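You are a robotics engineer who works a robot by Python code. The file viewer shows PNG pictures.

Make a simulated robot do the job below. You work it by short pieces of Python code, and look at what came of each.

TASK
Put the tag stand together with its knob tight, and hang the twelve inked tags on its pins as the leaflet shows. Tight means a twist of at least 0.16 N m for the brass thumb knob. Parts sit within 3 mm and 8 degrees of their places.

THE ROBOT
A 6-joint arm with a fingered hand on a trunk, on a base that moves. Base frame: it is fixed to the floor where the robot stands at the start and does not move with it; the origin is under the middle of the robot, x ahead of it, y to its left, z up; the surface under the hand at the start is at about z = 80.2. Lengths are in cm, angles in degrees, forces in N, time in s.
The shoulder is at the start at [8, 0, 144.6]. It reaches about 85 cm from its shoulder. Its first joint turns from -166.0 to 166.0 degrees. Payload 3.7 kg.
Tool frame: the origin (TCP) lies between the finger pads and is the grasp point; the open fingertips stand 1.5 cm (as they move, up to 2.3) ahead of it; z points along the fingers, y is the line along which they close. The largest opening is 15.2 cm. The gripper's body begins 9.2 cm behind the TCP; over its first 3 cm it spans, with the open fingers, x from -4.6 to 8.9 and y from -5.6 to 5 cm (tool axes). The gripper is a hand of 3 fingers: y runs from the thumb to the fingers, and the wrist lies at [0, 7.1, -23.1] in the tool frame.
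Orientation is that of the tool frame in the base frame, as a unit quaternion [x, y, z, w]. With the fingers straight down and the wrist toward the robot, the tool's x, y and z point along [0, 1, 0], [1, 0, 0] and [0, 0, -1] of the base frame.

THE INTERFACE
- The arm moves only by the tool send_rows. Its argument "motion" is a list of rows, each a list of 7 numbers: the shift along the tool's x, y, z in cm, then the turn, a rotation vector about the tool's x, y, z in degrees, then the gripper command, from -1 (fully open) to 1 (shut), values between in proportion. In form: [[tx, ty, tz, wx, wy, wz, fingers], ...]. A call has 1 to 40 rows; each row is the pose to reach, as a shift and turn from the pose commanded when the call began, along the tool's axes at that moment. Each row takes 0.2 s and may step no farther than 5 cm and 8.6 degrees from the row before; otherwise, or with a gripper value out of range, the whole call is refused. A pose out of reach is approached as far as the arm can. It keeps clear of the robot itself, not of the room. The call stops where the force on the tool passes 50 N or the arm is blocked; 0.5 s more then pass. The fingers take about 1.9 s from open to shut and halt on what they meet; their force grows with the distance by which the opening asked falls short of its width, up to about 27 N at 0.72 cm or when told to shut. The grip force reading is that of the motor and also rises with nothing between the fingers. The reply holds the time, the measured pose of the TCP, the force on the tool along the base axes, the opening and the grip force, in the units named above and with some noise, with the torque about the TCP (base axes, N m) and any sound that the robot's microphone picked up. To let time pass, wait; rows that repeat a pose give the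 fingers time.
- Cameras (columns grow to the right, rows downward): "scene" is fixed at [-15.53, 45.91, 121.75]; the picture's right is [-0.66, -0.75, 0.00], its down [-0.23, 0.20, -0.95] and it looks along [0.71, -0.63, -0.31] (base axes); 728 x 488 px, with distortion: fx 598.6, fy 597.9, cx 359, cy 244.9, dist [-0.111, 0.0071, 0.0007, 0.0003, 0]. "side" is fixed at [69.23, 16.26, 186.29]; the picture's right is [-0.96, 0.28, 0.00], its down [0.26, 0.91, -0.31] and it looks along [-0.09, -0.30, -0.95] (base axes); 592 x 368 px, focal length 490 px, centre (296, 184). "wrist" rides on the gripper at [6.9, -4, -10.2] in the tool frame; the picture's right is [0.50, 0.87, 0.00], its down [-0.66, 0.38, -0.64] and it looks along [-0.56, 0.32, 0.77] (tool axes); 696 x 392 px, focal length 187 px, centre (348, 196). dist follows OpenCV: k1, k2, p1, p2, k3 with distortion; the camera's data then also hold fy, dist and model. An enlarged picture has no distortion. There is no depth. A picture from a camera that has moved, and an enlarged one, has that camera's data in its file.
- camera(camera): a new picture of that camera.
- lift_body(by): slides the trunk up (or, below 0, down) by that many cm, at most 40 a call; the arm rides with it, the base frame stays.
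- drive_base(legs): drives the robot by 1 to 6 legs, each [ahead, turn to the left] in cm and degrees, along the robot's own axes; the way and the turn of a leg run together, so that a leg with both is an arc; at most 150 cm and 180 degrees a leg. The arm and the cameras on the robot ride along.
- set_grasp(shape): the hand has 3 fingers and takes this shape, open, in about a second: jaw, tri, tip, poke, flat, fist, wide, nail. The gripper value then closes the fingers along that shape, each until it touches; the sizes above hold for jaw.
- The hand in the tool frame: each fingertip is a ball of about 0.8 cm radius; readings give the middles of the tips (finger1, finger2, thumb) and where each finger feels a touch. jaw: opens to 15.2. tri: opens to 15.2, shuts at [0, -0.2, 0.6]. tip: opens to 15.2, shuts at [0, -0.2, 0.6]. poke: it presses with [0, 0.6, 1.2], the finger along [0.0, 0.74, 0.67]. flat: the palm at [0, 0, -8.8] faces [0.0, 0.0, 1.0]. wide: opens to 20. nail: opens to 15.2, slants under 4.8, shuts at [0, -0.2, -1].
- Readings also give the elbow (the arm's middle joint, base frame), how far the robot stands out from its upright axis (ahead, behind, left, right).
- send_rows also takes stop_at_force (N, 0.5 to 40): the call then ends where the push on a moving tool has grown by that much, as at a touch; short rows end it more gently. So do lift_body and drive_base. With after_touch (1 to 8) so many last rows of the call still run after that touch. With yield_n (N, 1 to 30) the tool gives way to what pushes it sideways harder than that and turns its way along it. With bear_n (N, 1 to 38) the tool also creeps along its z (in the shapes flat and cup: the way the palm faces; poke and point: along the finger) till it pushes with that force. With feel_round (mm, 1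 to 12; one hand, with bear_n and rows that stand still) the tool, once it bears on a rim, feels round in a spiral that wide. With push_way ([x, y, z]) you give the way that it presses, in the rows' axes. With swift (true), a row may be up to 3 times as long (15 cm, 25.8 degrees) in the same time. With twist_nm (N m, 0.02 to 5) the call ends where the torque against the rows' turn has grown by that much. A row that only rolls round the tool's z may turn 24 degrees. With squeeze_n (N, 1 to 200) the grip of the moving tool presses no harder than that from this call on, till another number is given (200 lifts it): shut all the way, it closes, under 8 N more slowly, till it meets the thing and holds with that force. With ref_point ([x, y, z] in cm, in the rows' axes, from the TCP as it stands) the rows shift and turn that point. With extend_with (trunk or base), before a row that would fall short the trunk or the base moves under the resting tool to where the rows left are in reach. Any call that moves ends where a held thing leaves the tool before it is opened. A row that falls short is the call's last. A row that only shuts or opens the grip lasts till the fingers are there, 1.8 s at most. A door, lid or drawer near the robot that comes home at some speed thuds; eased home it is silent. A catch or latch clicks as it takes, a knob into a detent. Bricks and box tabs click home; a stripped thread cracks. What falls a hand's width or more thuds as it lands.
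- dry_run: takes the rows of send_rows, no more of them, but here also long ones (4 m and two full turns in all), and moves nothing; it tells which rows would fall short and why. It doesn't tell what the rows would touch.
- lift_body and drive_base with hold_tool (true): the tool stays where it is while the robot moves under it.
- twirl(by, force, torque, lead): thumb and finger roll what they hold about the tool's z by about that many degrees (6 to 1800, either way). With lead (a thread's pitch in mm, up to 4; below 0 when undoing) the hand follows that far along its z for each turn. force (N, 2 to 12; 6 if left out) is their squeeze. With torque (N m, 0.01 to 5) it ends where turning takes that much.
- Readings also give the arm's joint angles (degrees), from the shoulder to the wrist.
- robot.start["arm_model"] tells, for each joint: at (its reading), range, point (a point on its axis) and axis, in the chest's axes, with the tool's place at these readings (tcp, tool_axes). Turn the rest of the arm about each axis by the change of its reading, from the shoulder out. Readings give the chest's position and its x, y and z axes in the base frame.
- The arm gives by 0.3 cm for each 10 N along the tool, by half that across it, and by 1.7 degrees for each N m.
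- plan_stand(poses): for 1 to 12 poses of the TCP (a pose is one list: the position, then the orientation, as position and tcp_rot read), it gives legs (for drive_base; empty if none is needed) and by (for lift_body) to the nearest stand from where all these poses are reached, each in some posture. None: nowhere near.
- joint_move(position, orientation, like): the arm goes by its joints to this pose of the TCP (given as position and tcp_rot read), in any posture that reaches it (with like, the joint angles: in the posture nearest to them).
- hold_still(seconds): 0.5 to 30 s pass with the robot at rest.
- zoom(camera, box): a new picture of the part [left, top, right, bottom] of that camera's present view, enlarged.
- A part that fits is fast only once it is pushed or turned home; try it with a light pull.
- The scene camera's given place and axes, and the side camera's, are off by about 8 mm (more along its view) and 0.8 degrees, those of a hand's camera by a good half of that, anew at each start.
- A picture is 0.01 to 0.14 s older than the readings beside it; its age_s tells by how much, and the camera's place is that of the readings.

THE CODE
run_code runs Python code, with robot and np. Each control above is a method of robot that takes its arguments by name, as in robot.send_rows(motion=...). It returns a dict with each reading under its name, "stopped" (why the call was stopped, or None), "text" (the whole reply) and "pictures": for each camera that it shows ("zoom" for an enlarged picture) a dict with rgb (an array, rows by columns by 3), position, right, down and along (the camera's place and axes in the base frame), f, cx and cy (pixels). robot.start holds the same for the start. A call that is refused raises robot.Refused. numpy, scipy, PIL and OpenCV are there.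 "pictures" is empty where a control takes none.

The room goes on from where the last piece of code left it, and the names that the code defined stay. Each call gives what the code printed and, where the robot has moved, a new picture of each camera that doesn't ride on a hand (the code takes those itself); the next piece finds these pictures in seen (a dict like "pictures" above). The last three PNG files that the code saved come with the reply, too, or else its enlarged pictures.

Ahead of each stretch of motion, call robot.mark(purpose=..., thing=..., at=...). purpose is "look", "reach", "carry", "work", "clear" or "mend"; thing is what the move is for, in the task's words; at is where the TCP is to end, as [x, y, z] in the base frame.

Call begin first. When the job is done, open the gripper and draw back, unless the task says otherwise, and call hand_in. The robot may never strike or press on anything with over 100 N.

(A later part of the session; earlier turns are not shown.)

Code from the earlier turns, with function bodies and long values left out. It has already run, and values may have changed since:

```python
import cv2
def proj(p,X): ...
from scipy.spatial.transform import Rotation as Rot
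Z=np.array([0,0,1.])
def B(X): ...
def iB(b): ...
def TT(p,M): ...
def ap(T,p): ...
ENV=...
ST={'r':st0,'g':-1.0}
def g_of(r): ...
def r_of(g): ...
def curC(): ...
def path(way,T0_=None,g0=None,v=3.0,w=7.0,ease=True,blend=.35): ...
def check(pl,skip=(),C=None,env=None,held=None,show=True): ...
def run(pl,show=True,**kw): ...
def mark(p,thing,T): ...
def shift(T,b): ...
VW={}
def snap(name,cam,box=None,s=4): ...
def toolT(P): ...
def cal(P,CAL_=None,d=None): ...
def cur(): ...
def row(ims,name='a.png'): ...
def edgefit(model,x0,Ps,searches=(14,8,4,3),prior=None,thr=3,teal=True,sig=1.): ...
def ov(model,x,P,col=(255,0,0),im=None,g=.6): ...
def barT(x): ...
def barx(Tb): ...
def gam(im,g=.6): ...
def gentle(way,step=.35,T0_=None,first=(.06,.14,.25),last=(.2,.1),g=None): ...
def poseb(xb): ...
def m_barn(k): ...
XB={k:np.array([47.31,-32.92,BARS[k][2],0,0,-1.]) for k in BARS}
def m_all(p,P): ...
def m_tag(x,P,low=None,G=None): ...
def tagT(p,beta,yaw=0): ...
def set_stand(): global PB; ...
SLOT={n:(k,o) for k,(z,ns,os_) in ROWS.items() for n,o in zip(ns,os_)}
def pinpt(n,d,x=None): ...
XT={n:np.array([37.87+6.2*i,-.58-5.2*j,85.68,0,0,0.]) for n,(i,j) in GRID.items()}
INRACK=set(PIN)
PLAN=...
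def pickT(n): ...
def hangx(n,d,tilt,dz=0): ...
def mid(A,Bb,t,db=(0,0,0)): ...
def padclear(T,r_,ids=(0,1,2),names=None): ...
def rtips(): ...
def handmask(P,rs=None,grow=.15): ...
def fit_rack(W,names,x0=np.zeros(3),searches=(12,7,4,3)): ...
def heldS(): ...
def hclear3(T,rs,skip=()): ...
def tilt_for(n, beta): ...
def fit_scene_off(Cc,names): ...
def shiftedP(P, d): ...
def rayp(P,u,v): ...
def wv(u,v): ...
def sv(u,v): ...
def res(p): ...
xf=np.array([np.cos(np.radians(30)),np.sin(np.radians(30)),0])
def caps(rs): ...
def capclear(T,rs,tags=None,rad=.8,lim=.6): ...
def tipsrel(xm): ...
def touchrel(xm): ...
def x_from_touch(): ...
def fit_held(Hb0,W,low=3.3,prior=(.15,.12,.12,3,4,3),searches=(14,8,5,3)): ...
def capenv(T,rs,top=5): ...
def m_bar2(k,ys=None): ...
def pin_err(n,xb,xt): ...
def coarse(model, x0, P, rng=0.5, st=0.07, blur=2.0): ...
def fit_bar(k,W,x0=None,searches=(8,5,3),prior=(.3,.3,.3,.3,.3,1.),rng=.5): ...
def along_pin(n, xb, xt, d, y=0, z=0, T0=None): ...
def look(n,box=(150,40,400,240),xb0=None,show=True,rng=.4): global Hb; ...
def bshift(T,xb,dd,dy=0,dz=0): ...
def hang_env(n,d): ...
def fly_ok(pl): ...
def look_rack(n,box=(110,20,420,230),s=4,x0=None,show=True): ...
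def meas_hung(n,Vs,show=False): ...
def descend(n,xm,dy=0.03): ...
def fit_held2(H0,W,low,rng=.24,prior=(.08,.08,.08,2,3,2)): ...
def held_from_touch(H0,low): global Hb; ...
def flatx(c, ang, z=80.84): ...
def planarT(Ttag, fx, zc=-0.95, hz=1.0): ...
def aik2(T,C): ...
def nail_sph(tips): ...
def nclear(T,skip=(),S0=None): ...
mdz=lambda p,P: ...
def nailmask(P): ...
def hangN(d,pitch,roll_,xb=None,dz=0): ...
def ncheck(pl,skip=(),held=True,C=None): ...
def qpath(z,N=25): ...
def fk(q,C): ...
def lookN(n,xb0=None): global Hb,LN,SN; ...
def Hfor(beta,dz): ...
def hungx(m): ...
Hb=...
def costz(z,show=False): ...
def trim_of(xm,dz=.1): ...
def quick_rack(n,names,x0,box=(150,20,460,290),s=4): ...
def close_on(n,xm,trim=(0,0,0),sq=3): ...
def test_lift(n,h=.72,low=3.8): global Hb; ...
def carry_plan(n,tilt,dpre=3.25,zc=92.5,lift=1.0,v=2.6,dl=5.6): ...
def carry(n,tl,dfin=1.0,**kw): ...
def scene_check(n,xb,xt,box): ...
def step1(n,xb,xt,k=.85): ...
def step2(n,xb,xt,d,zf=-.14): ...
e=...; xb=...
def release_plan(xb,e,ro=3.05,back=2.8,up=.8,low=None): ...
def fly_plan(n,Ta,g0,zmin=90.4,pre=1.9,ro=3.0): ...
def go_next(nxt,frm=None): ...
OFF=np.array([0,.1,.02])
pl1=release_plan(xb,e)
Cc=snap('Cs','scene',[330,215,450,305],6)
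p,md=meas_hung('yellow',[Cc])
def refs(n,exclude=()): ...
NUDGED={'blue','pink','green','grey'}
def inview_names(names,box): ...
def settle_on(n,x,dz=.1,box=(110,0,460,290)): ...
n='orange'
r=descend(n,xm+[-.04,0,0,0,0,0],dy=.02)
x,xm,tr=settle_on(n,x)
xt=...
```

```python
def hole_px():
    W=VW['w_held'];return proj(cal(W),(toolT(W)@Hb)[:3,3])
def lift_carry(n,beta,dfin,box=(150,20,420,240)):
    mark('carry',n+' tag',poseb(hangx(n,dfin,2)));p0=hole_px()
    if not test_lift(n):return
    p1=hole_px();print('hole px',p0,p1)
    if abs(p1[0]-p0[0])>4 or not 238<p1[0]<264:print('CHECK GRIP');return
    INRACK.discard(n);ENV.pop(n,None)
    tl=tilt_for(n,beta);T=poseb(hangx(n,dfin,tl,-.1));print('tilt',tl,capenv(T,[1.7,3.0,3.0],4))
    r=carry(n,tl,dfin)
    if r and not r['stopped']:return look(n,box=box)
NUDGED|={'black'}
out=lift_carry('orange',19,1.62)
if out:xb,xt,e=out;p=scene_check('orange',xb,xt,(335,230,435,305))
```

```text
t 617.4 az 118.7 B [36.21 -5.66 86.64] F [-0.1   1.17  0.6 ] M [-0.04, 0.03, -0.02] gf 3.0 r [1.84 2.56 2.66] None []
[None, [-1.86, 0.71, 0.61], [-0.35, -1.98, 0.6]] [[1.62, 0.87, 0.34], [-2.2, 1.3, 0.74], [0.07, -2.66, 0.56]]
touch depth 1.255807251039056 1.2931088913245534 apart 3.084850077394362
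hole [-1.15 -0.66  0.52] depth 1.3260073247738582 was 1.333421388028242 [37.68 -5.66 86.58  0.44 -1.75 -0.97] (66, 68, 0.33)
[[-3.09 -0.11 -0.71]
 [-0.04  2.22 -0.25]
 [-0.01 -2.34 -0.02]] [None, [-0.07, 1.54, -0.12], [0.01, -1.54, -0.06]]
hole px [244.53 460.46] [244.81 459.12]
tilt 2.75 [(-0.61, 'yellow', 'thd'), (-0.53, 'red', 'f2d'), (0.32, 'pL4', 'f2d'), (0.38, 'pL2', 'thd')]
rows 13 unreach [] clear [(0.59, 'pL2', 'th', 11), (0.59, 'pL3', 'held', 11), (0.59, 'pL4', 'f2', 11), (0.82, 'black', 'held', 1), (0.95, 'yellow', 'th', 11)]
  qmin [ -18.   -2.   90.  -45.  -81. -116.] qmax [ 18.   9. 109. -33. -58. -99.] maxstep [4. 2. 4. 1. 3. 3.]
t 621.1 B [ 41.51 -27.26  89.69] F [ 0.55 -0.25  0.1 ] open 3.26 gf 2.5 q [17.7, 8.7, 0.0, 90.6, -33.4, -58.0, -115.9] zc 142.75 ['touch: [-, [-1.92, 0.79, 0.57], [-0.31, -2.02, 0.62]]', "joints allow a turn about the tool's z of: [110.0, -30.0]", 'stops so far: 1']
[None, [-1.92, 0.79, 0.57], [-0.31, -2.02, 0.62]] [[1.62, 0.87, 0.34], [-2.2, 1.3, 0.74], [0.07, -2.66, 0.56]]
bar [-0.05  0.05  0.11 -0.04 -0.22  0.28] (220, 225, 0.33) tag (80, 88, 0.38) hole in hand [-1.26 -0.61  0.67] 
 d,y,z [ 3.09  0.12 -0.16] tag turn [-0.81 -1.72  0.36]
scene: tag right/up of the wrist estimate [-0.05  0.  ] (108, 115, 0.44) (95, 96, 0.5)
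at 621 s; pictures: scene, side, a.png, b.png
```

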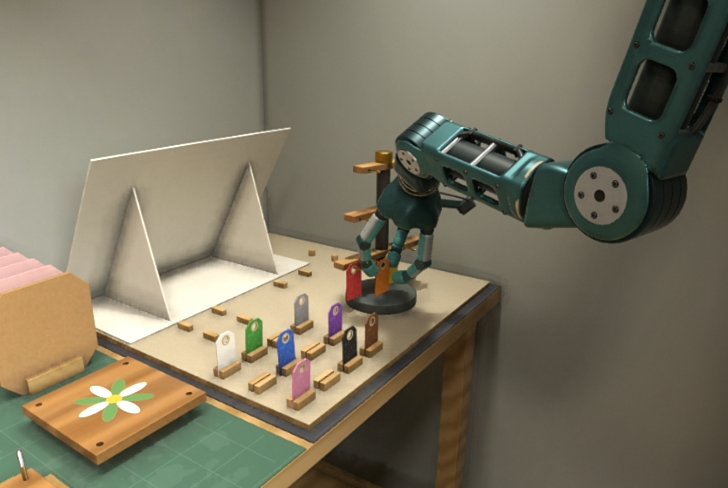

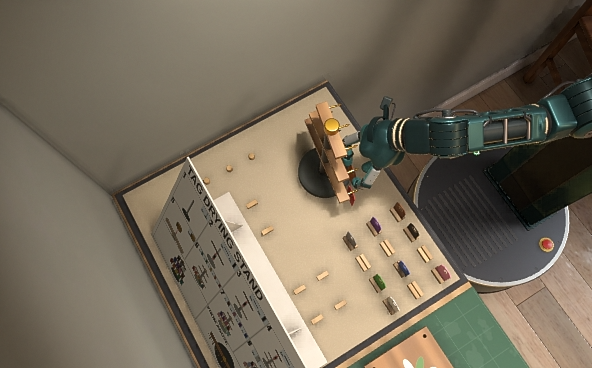

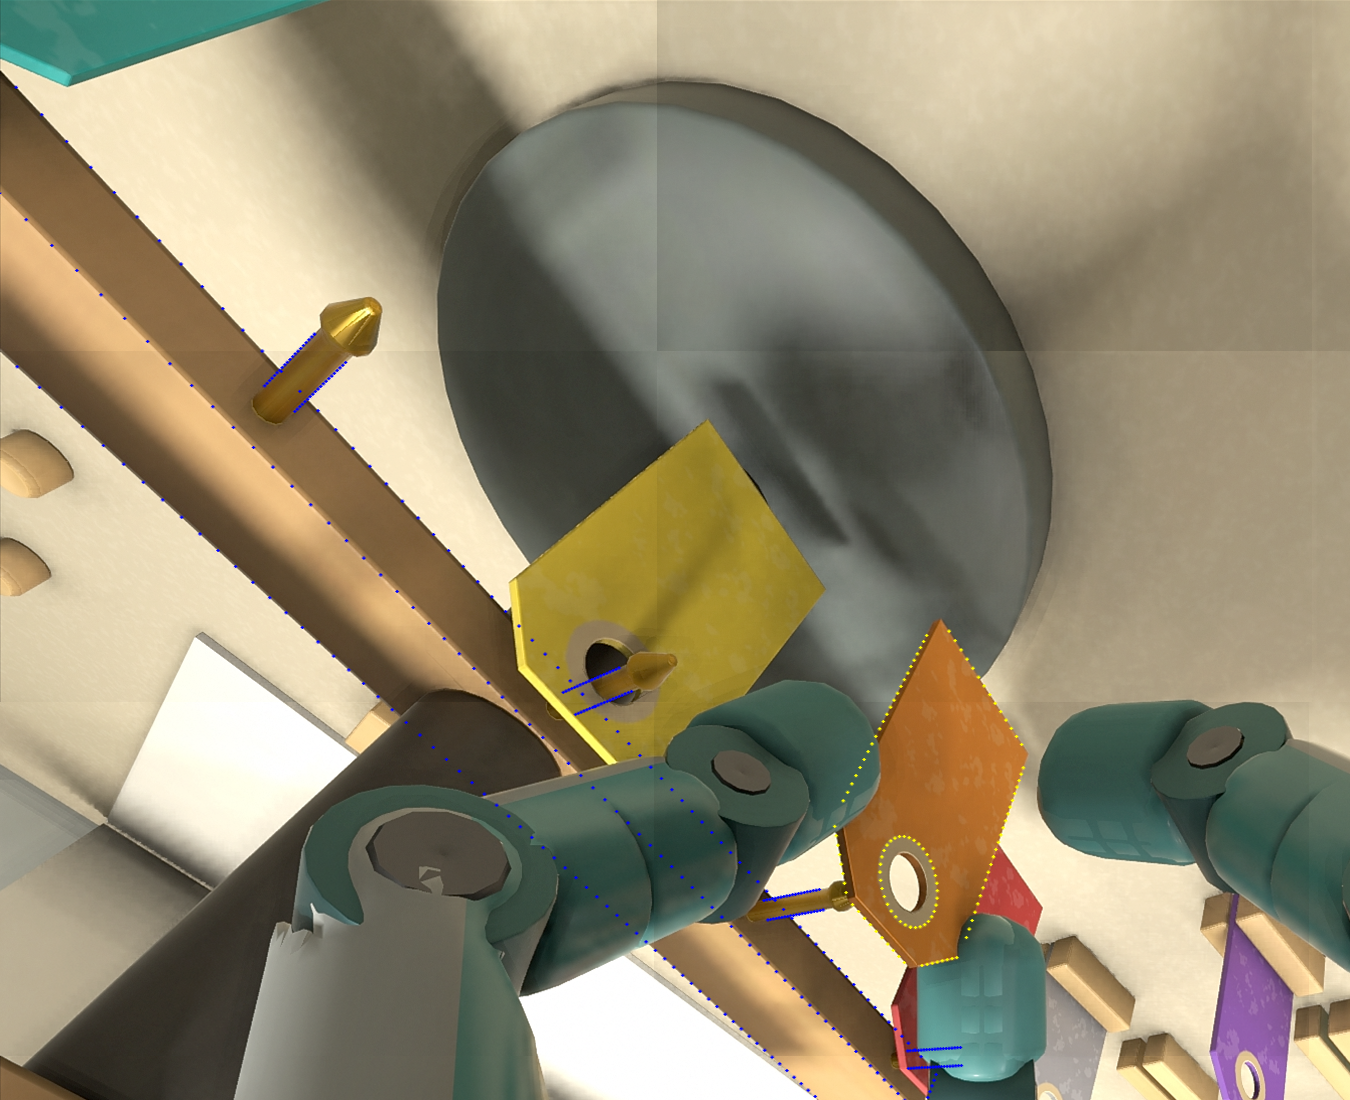

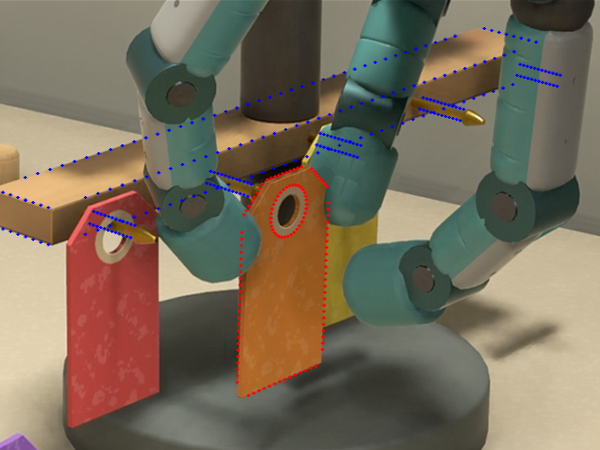

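```python
n='orange';BX=(150,20,420,240)
def wrist_hung(m,xb,W=None):
    W=VW['w_last'] if W is None else W;k,o=SLOT[m];best=None
    def pose(p):return barx(barT(xb)@TT(np.array([-1.095-p[0],o+p[1],-.5+p[2]]),Rot.from_rotvec(np.radians(p[3:])).as_matrix()))
    W['tc']=ap(np.linalg.inv(barT(pose(np.array([1,0,-.28,0,0,0.])))),cal(W)['position']);md=lambda p,P:m_tag(pose(p),P)
    for d0 in(.8,1.0,1.2,1.45,1.7):
      for yw in(-6,0,6):
        p,info=edgefit(md,np.array([d0,0,-.28,0,0,yw]),[W],searches=(10,5,3),prior=[.3,.1,.05,4,3,8],teal=False)
        if best is None or info[0]>best[1][0]:best=(p,info)
    print(m,'d,y,z,roll,tilt,yaw',*best);return best[0]
wrist_hung('yellow',xb)
r=step1(n,xb,xt);xb,xt,e=look(n,box=BX,xb0=xb)
if np.hypot(e[1],e[2])<.19:
    r=step2(n,xb,xt,1.68,zf=-.08);print(r.get('touch'));xb,xt,e=look(n,box=BX,xb0=xb);wrist_hung('yellow',xb)
    p=scene_check(n,xb,xt,(335,230,435,305))
```

```text
yellow d,y,z,roll,tilt,yaw [ 1.12 -0.06 -0.25  1.27  0.    1.13] (82, 83, 0.43)
bar [ 0.09  0.09  0.03  0.09 -0.23  0.22] (216, 221, 0.31) tag (84, 87, 0.39) hole in hand [-1.26 -0.61  0.67] 
 d,y,z [ 2.48 -0.1  -0.13] tag turn [-0.84 -1.77  0.59]
t 624.3 B [ 43.04 -27.66  89.76] F [-0.03 -0.51 -0.5 ] open 3.18 gf 2.6 q [17.5, 11.2, 0.0, 87.3, -33.8, -57.6, -115.2] zc 142.75 ['touch: [-, [-1.9, 0.75, 0.65], [-0.35, -2.11, 0.61]]', "joints allow a turn about the tool's z of: [310.0, -30.0]", 'stops so far: 1']
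[None, [-1.9, 0.75, 0.65], [-0.35, -2.11, 0.61]]
bar [-0.01 -0.02 -0.04 -0.01 -0.19  0.42] (182, 190, 0.23) tag (79, 83, 0.49) hole in hand [-1.52 -0.52  1.01] 
 d,y,z [ 1.34  0.24 -0.31] tag turn [-0.82 -0.44  1.31]
yellow d,y,z,roll,tilt,yaw [ 1.12 -0.08 -0.25  1.62  0.29 -7.72] (81, 83, 0.41)
scene: tag right/up of the wrist estimate [0.26 0.16] (92, 97, 0.55) (38, 45, 0.7)
at 624 s; pictures: scene, side, a.png, b.png
```

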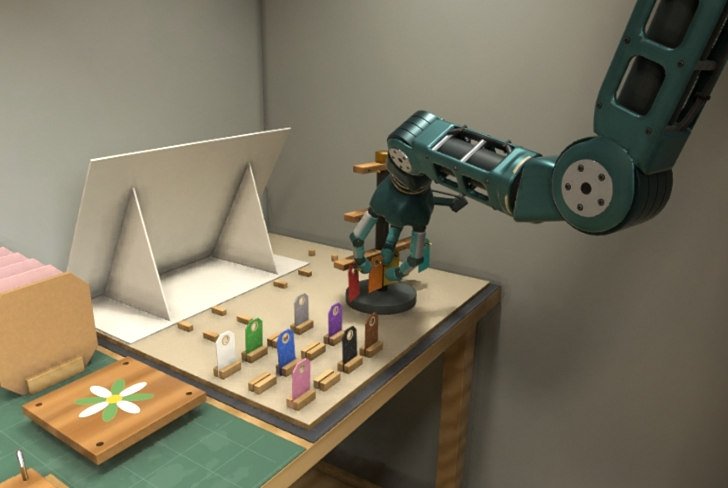

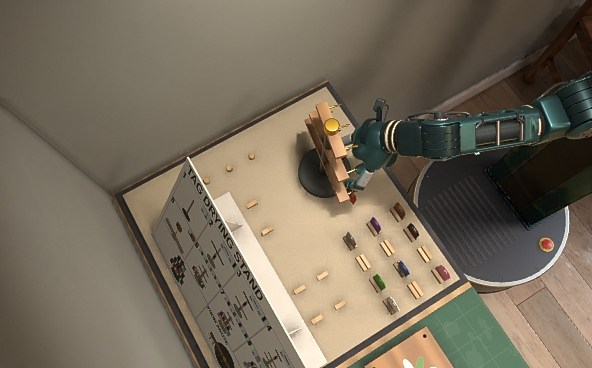

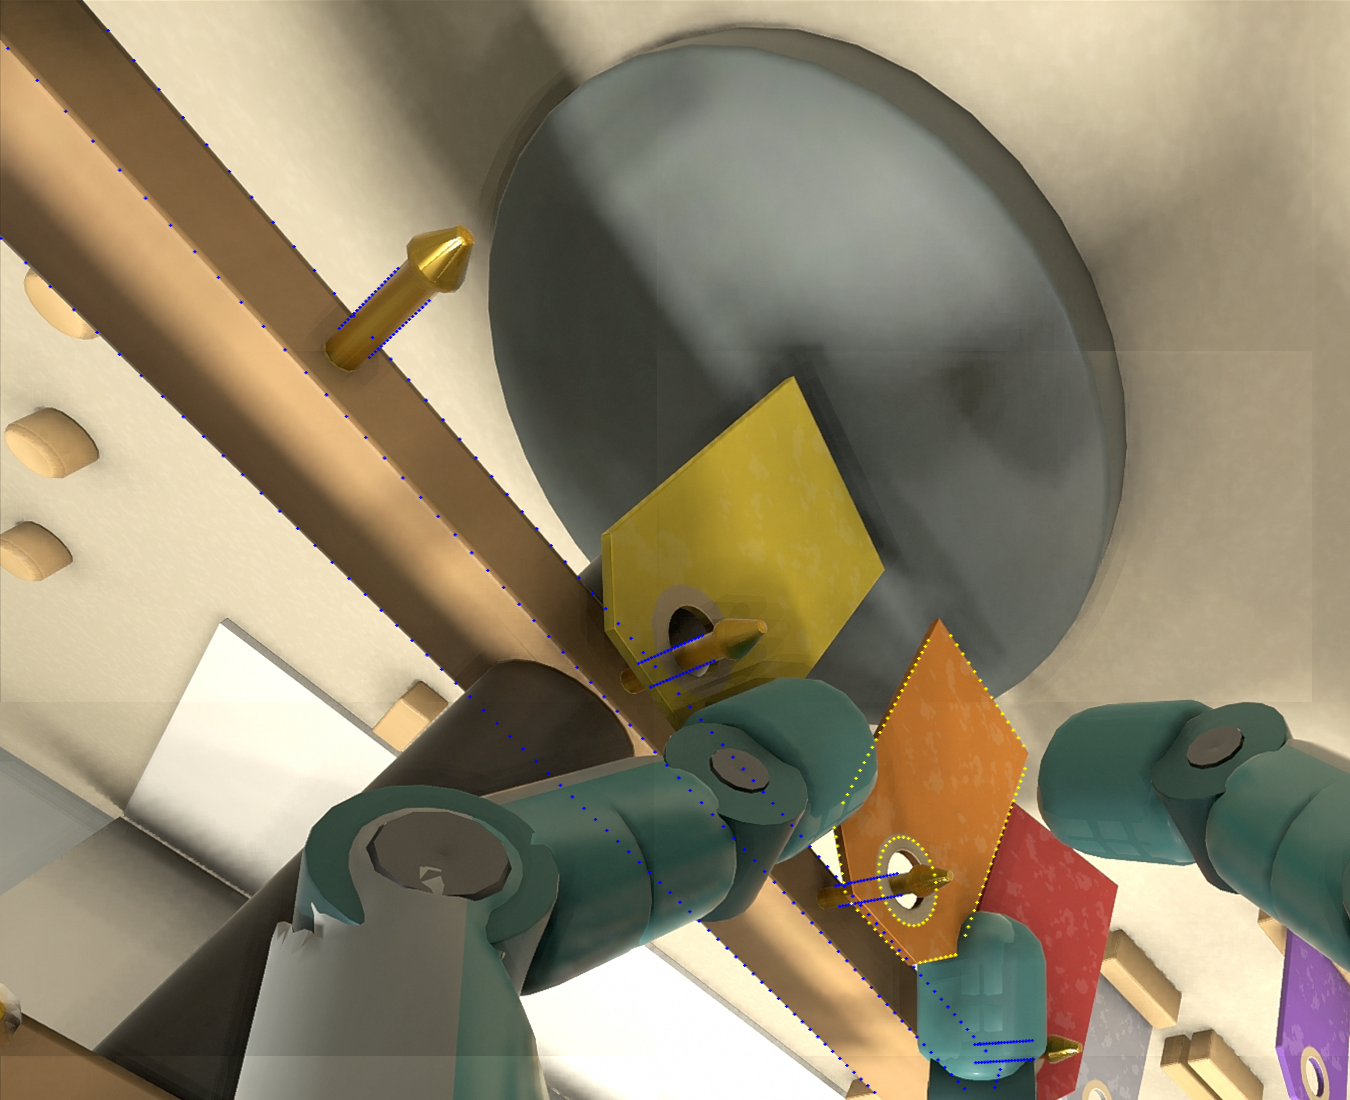

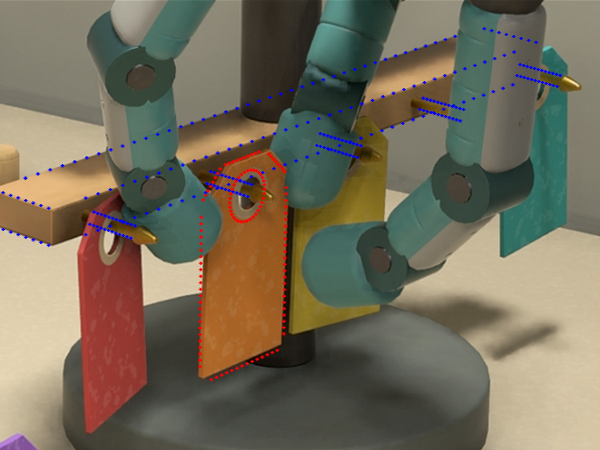

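```python
def look(n,box=(150,20,420,240),xb0=None,show=True,rng=.4,keep=False):
    global Hb
    k=SLOT[n][0];W=snap('w_last','wrist',list(box),5);handmask(W,grow=0);T=toolT(W);c=ap(np.linalg.inv(T),cal(W)['position'])
    xb,i1,mm=fit_bar(k,W,xb0,rng=rng);H0=Hb.copy()
    Hb,xt,i2=fit_held(Hb,W,low=None,prior=(.1,.1,.1,3,6,3),searches=(8,5,3))
    R0=np.linalg.norm(H0[:3,3]-c);R1=np.linalg.norm(Hb[:3,3]-c)
    if keep:Hb[:3,3]=c+(Hb[:3,3]-c)*R0/R1;xt=barx(T@Hb)
    e=pin_err(n,xb,xt);Rr=np.degrees(Rot.from_matrix(barT(xb)[:3,:3].T@barT(xt)[:3,:3]).as_rotvec())
    print('bar',xb-XB[k],i1,'tag',i2,'hole in hand',Hb[:3,3],'range',round(R1,2),'\n d,y,z',e,'tag turn',Rr)
    if show:row([ov(lambda x,P:m_tag(x,P),xt,W,col=(255,255,0),im=ov(mm,xb,W,g=.8,col=(0,0,255)))],'a.png')
    return xb,xt,e
Hb[:3,3]=[-1.26,-.61,.67]
xb,xt,e=look(n,box=BX,xb0=xb,keep=True,show=False)
p=scene_check(n,xb,xt,(335,230,435,305))
Cc=VW['Cs'];p,md=meas_hung('red',[Cc])
Ss=snap('Ss','side',[310,150,400,210],6);row([cv2.resize(gam(Ss['rgb'],.8),None,fx=2,fy=2)],'c.png')
```

```text
bar [-0.01 -0.02 -0.04 -0.01 -0.18  0.41] (187, 192, 0.26) tag (78, 83, 0.49) hole in hand [-1.26 -0.63  0.68] range 14.67 
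 d,y,z [ 1.61  0.02 -0.05] tag turn [-0.74 -0.49  1.35]
scene: tag right/up of the wrist estimate [-0.06  0.05] (93, 98, 0.57) (54, 68, 0.7)
red d,y,z,roll,tilt,yaw [ 1.29 -0.   -0.17  0.01  3.55  1.87] (49, 51, 0.42)
at 624 s; pictures: b.png, c.png
```

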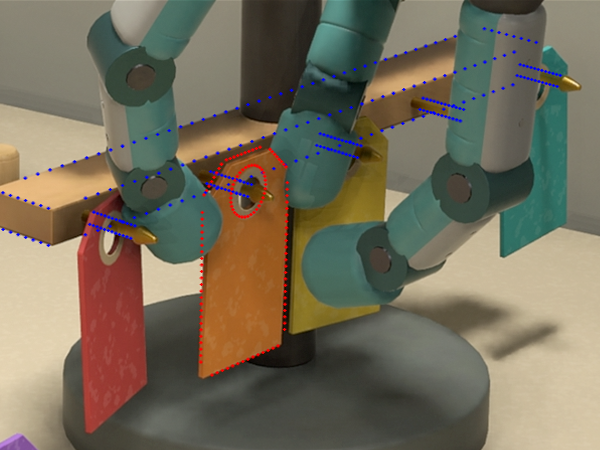

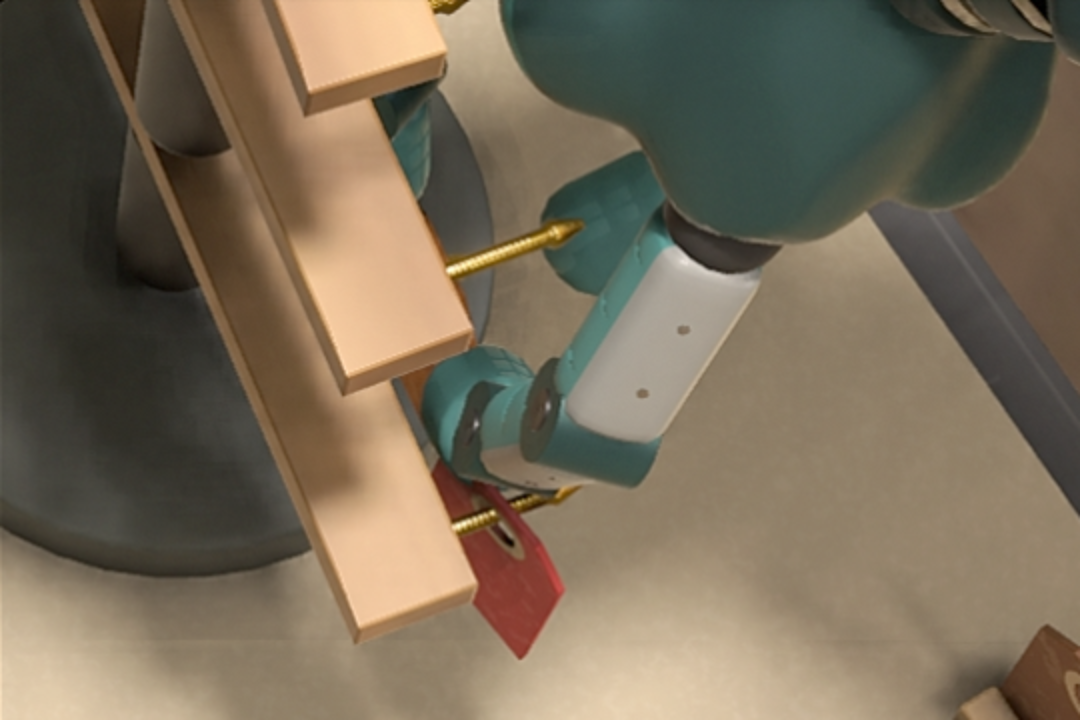

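```python
def release2(xb,e,ro=2.92,back=2.4,up=.8):
    Tc_=cur();g=g_of(ro);dz=min(0,-.13-e[2]);y=-e[1]*.7
    return [(bshift(Tc_,xb,0,y,dz),g),(bshift(Tc_,xb,.03,y,dz),g),(bshift(Tc_,xb,.25,y,dz),g),(bshift(Tc_,xb,.8,y,dz+.05),g),(bshift(Tc_,xb,1.6,y,.2),g),(bshift(Tc_,xb,back,y,up),g)]
pl1=release2(xb,e)
mark('clear','orange tag',pl1[-1][0]);r=run(pl1);hang_env('orange',1.6)
W=snap('w_last','wrist',[150,20,460,280],4);handmask(W,grow=0);xb,i1,mm=fit_bar('L',W,xb);row([gam(W['rgb'],.8)],'b.png')
for m in('orange','yellow'):wrist_hung(m,xb)
print(XT['green'],XT['blue'])
for b in(-8,-6,-4,-2,0):
    PLAN['green']=(b,.1,0,17,1.62);print(b,capclear(pickT('green'),3.0,rad=.85),aik2(shift(pickT('green'),OFF),curC()))
```

```text
t 627.5 B [ 40.83 -27.14  90.51] F [-0.14  0.25 -0.2 ] open 4.36 gf 0.1 q [17.8, 7.2, 0.0, 94.3, -32.5, -59.9, -117.5] zc 142.75 ["joints allow a turn about the tool's z of: [100.0, -30.0]", 'stops so far: 1']
orange d,y,z,roll,tilt,yaw [ 1.46  0.02 -0.3   0.24  0.46  1.5 ] (85, 91, 0.41)
yellow d,y,z,roll,tilt,yaw [  1.1   -0.14  -0.27   3.8    0.69 -26.  ] (79, 82, 0.45)
[50.06 -5.72 85.68  0.   -3.2   0.  ] [43.92 -5.78 85.68  0.   -1.8   0.  ]
-8 {'f1-blue': 0.37, 'f2-green': 0.15, 'f2-white': -0.16, 'th-green': 0.15} [array([ -11.,   45.,   28.,  -39.,  -70., -100.])]
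-6 {'f1-blue': 0.22, 'f2-green': 0.15, 'f2-white': -0.15, 'th-green': 0.15} [array([ -11.,   41.,   36.,  -38.,  -72., -101.])]
-4 {'f1-blue': 0.07, 'f2-green': 0.15, 'f2-white': -0.14, 'th-green': 0.15} [array([ -11.,   38.,   41.,  -39.,  -72., -101.])]
-2 {'f1-blue': -0.08, 'f2-green': 0.15, 'f2-white': -0.14, 'th-green': 0.15} [array([ -11.,   36.,   46.,  -39.,  -72., -101.])]
0 {'f1-blue': -0.24, 'f2-green': 0.15, 'f2-white': -0.13, 'th-green': 0.15} [array([ -12.,   33.,   50.,  -40.,  -72., -100.])]
at 628 s; pictures: scene, side, b.png
```

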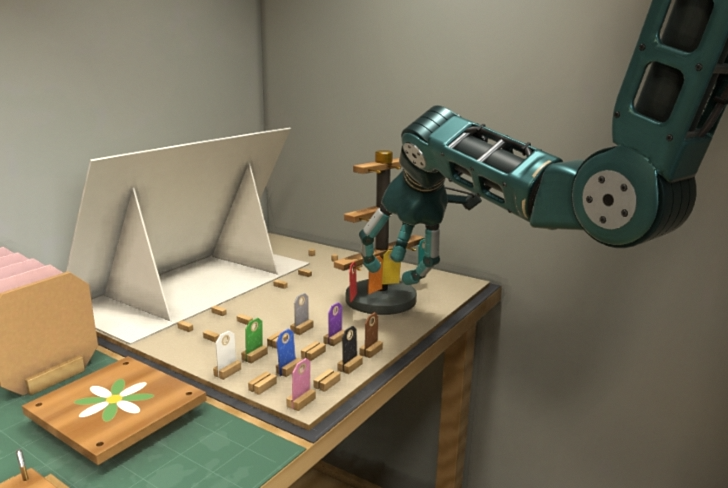

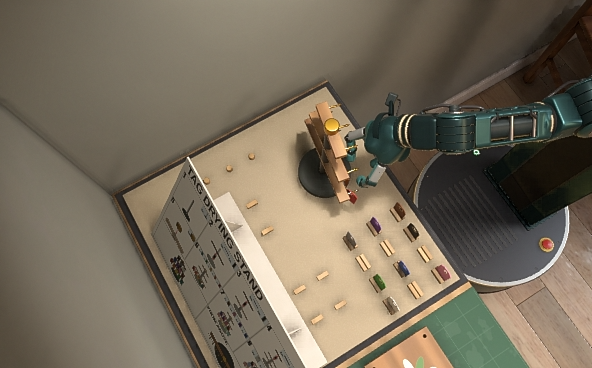

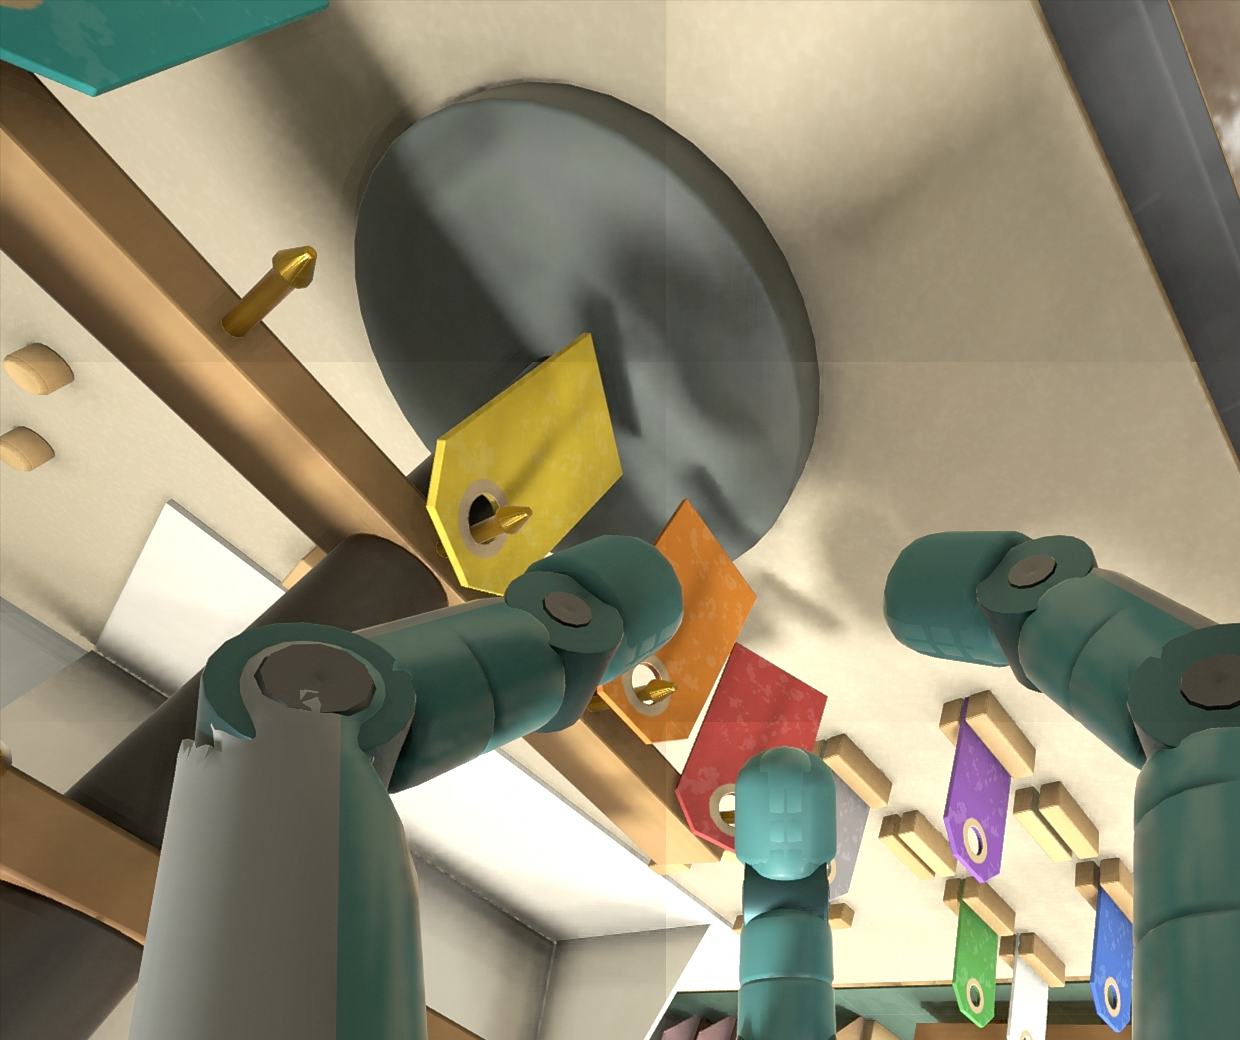

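```python
PLAN['green']=(-5,.1,.06,17,1.55)
r=go_next('green')
if r:
    W=snap('w_rack','wrist',[110,0,460,290],4);handmask(W,grow=.05)
    def fit_lean(m,W,x):
        x0=np.r_[XT0[m][:3]+x,0,0,0];W['tc']=ap(np.linalg.inv(barT(x0)),cal(W)['position'])
        def xx(p):return np.r_[XT0[m][0]+p[0]+4.8*np.radians(p[2]),XT0[m][1]+p[1],85.68,0,p[2],0]
        mdl=lambda p,P:m_tag(xx(p)+np.r_[x,0,0,0],P,3.3)
        best=max([edgefit(mdl,np.array([0,dy,l]),[W],searches=(6,4,3),prior=[.03,.3,3],teal=False) for l in(-3,0,3) for dy in(-.2,0,.2,.4)],key=lambda a:a[1][0]);print(m,best)
        return xx(best[0]),mdl,best[0]
    XT0={m:np.r_[37.87+6.2*round((XT[m][0]-37.87)/6.2),-.58-5.2*round((-.58-XT[m][1])/5.2),85.68,0,0,0] for m in XT}
    nm=inview_names(['white','purple','brown'],(110,0,460,290));print(nm)
    _,_,model=fit_rack(W,nm,OFF,searches=(3,));x1,_=coarse(lambda x,P:model(x[:3],P),np.r_[OFF,0,0,0],W,.36,.045);x,info,model=fit_rack(W,nm,x1[:3],searches=(6,4,3));print(x,info)
    im=ov(model,x,W,g=1)
    for m in inview_names(['green','blue','grey','black','pink'],(110,0,460,290)):
        xx_,mdl,p_=fit_lean(m,W,x);im=ov(mdl,p_,W,im=im,col=(0,0,255));globals()['X_'+m]=xx_
    row([im])
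```

```text
rows 11 unreach [] clear [(0.99, 'pM3', 'th', 2), (1.1, 'pL4', 'th', 2), (1.29, 'pL4', 'f2', 0), (1.55, 'pL3', 'th', 0), (1.67, 'pM2', 'th', 1)]
  qmin [ -11.    5.   46.  -38.  -82. -117.] qmax [  16.   38.   97.  -33.  -62. -105.] maxstep [ 5.  6. 10.  1.  5.  3.]
rack clearance (0.96, 9)
t 630.6 B [48.63 -5.65 88.4 ] F [-0.15  0.97  0.  ] open 4.4 gf 0.2 q [-11.0, 37.6, 0.0, 46.5, -37.6, -76.7, -104.8] zc 142.75 ["joints allow a turn about the tool's z of: [20.0, -50.0]", 'stops so far: 1']
['white']
[-0.09  0.2   0.01] (62, 62, 0.32)
green (array([ 0.01, -0.01, -3.09]), (93, 93, 0.48))
blue (array([-0.12, -0.83,  4.32]), (64, 71, 0.5))
grey (array([-0.03, -0.13, -0.  ]), (79, 87, 0.44))
black (array([ 0.  , -0.14,  1.68]), (16, 16, 0.32))
at 631 s; pictures: scene, side, a.png
```

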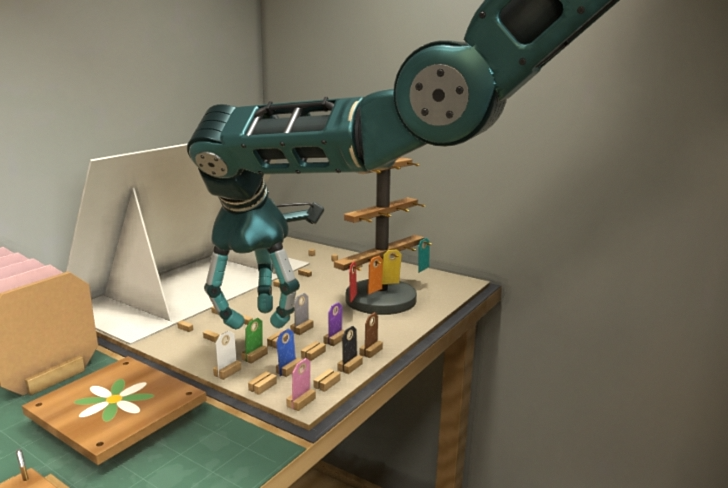

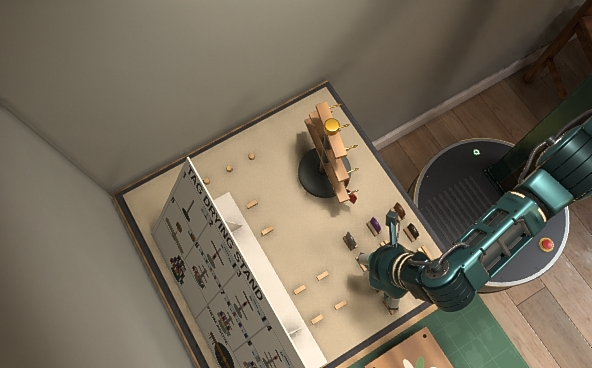

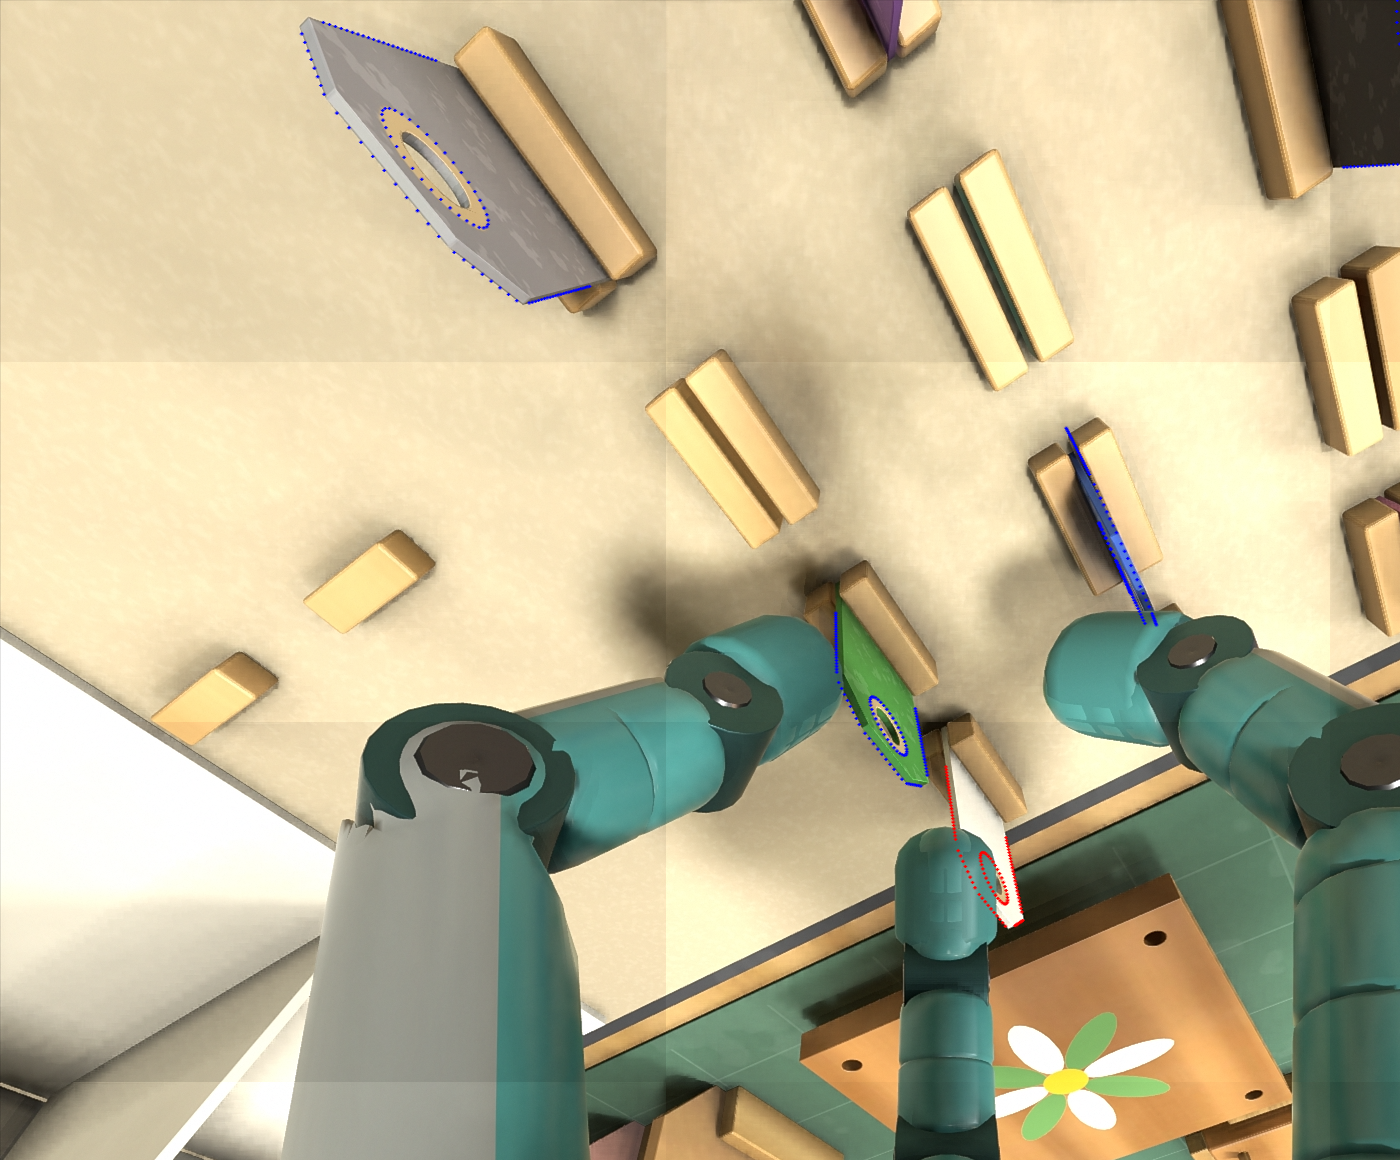

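```python
XT['green']=X_green+[0,.04,0,0,0,0];XT['grey']=X_grey+[0,.06,0,0,0,0];XT['blue']=np.r_[44.07+.28,-5.78+.35,85.68,0,3.3,0]
x,xm=quick_rack('green',['green','white','grey'],x,box=(110,0,460,290))
n='green';PT=-xf*1.46+[0,0,.6];PLAN['green']=(-6,.1,0,17,1.55)
r=descend(n,xm,dy=-.03)
def settle_on(n,x,nm,dz=.1,box=(110,0,460,290)):
    nm=inview_names(nm,box);print(nm)
    x,xm=quick_rack(n,nm,x,box=box);tr=trim_of(xm,dz);print('to trim',tr)
    if abs(tr[0])>.055 or abs(tr[1])>.13 or tr[2]<-.1 or tr[2]>.2:
        T1=shift(cur(),tr*.9);run([(T1,ST['g'])]*2,show=False)
        x,xm=quick_rack(n,nm,x,box=box);tr=trim_of(xm,dz);print('left to trim',tr)
    W=VW['w_rack'];row([ov(lambda x,P:m_tag(x,P,3.3),xm,W,col=(255,0,255),g=1)[300:,400:]],'b.png')
    W2=snap('w_held','wrist',[290,120,406,235],6);print('hole px',proj(cal(W2),iB(xm[:3])))
    return x,xm,tr
x,xm,tr=settle_on(n,x,['green','grey'])
```

```text
[-0.11  0.15  0.05] (232, 239, 0.45) tag [ 0.   -0.   -0.    0.05 -0.06 -0.01] (92, 92, 0.48)
rows 8 unreach [] clear [(2.75, 'hyellow', 'th', 6), (3.85, 'table', 'th', 6), (3.93, 'table', 'f2', 5), (4.35, 'hred', 'f1', 6), (14.8, 'column', 'arm', 0)]
  qmin [ -11.   38.   37.  -38.  -76. -105.] qmax [ -11.   40.   46.  -38.  -72. -101.] maxstep [0. 1. 2. 0. 1. 1.]
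t 632.5 B [48.56 -5.71 86.71] F [ 0.35 -0.61 -0.3 ] open 4.4 gf 0.0 q [-10.9, 40.4, 0.0, 37.2, -38.4, -72.4, -101.3] zc 142.75 ["joints allow a turn about the tool's z of: [10.0, -50.0]", 'stops so far: 1']
None
['green', 'grey']
[-0.11  0.08 -0.03] (151, 154, 0.57) tag [ 0.    0.01  0.    0.06 -0.3  -0.04] (75, 75, 0.61)
to trim [ 0.04  0.14 -0.1 ]
[ 0.05  0.09 -0.12] (137, 141, 0.6) tag [ 0.    0.02  0.    0.05 -0.34 -0.07] (67, 70, 0.54)
left to trim [0.03 0.01 0.02]
hole px [234.1 457.1]
at 633 s; pictures: scene, side, b.png
```

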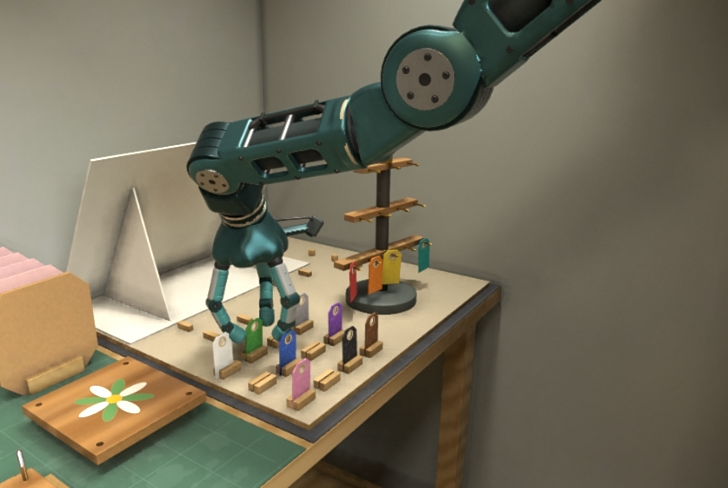

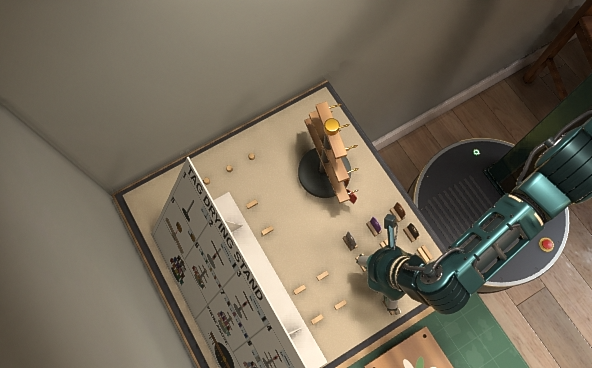

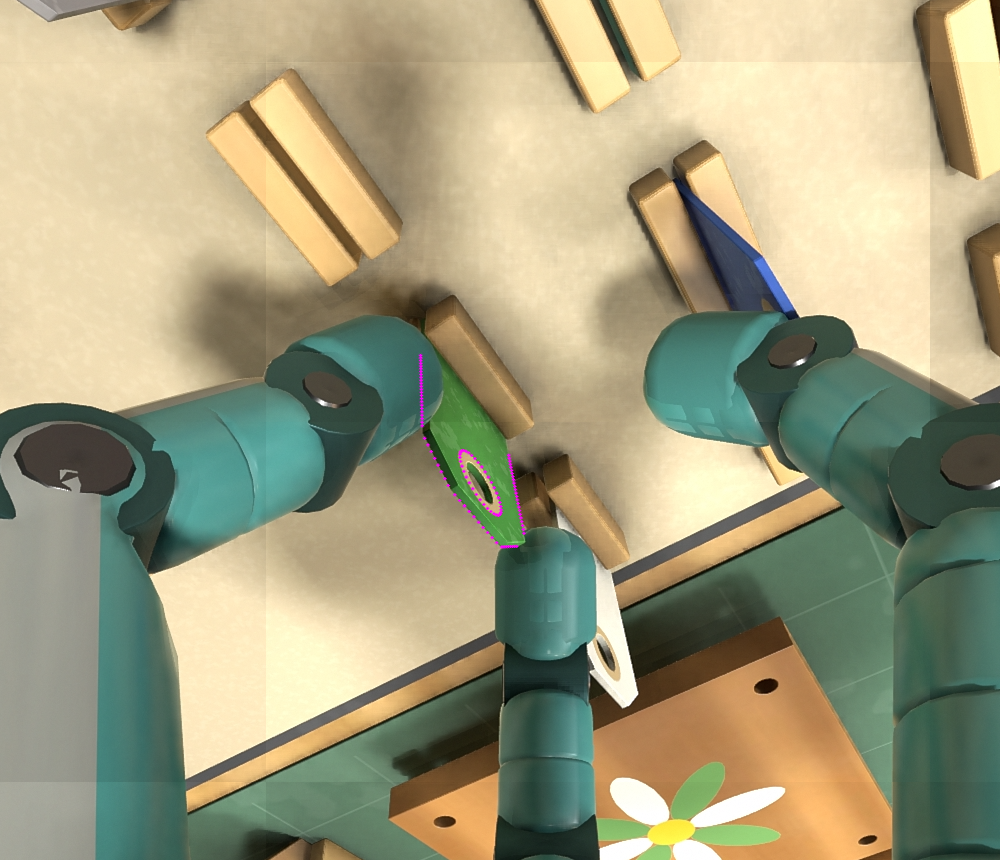

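```python
xt=close_on('green',xm,trim=(.08,0,0));print(hole_px())
NUDGED|={'white'}
Cc=snap('Cs2','scene',[205,315,326,396],6);row([gam(Cc['rgb'],.8)],'b.png')
```

```text
t 634.2 az 119.8 B [48.48 -5.67 86.4 ] F [ 0.02 -0.32 -0.2 ] M [0.0, 0.04, 0.02] gf 3.2 r [2.14 2.69 2.65] None []
[None, [-2.0, 0.69, 0.61], [-0.36, -2.0, 0.59]] [[1.83, 1.1, 0.43], [-2.36, 1.3, 0.53], [0.0, -2.65, 0.66]]
touch depth 1.3870508075688774 1.3117691453623979 before 1.5017930834730708
hole [-1.28 -0.66  0.61] depth -1.439431161813455 [50.02 -5.61 85.65  1.87 -4.46 -0.19] (54, 64, 0.35)
[[-3.48 -0.02  0.83]
 [-0.04  2.24  0.  ]
 [-0.11 -2.36  0.05]] [None, [-0.06, 1.53, -0.05], [-0.12, -1.62, 0.1]]
[240.71 462.11]
at 634 s; pictures: scene, side, a.png, b.png
```

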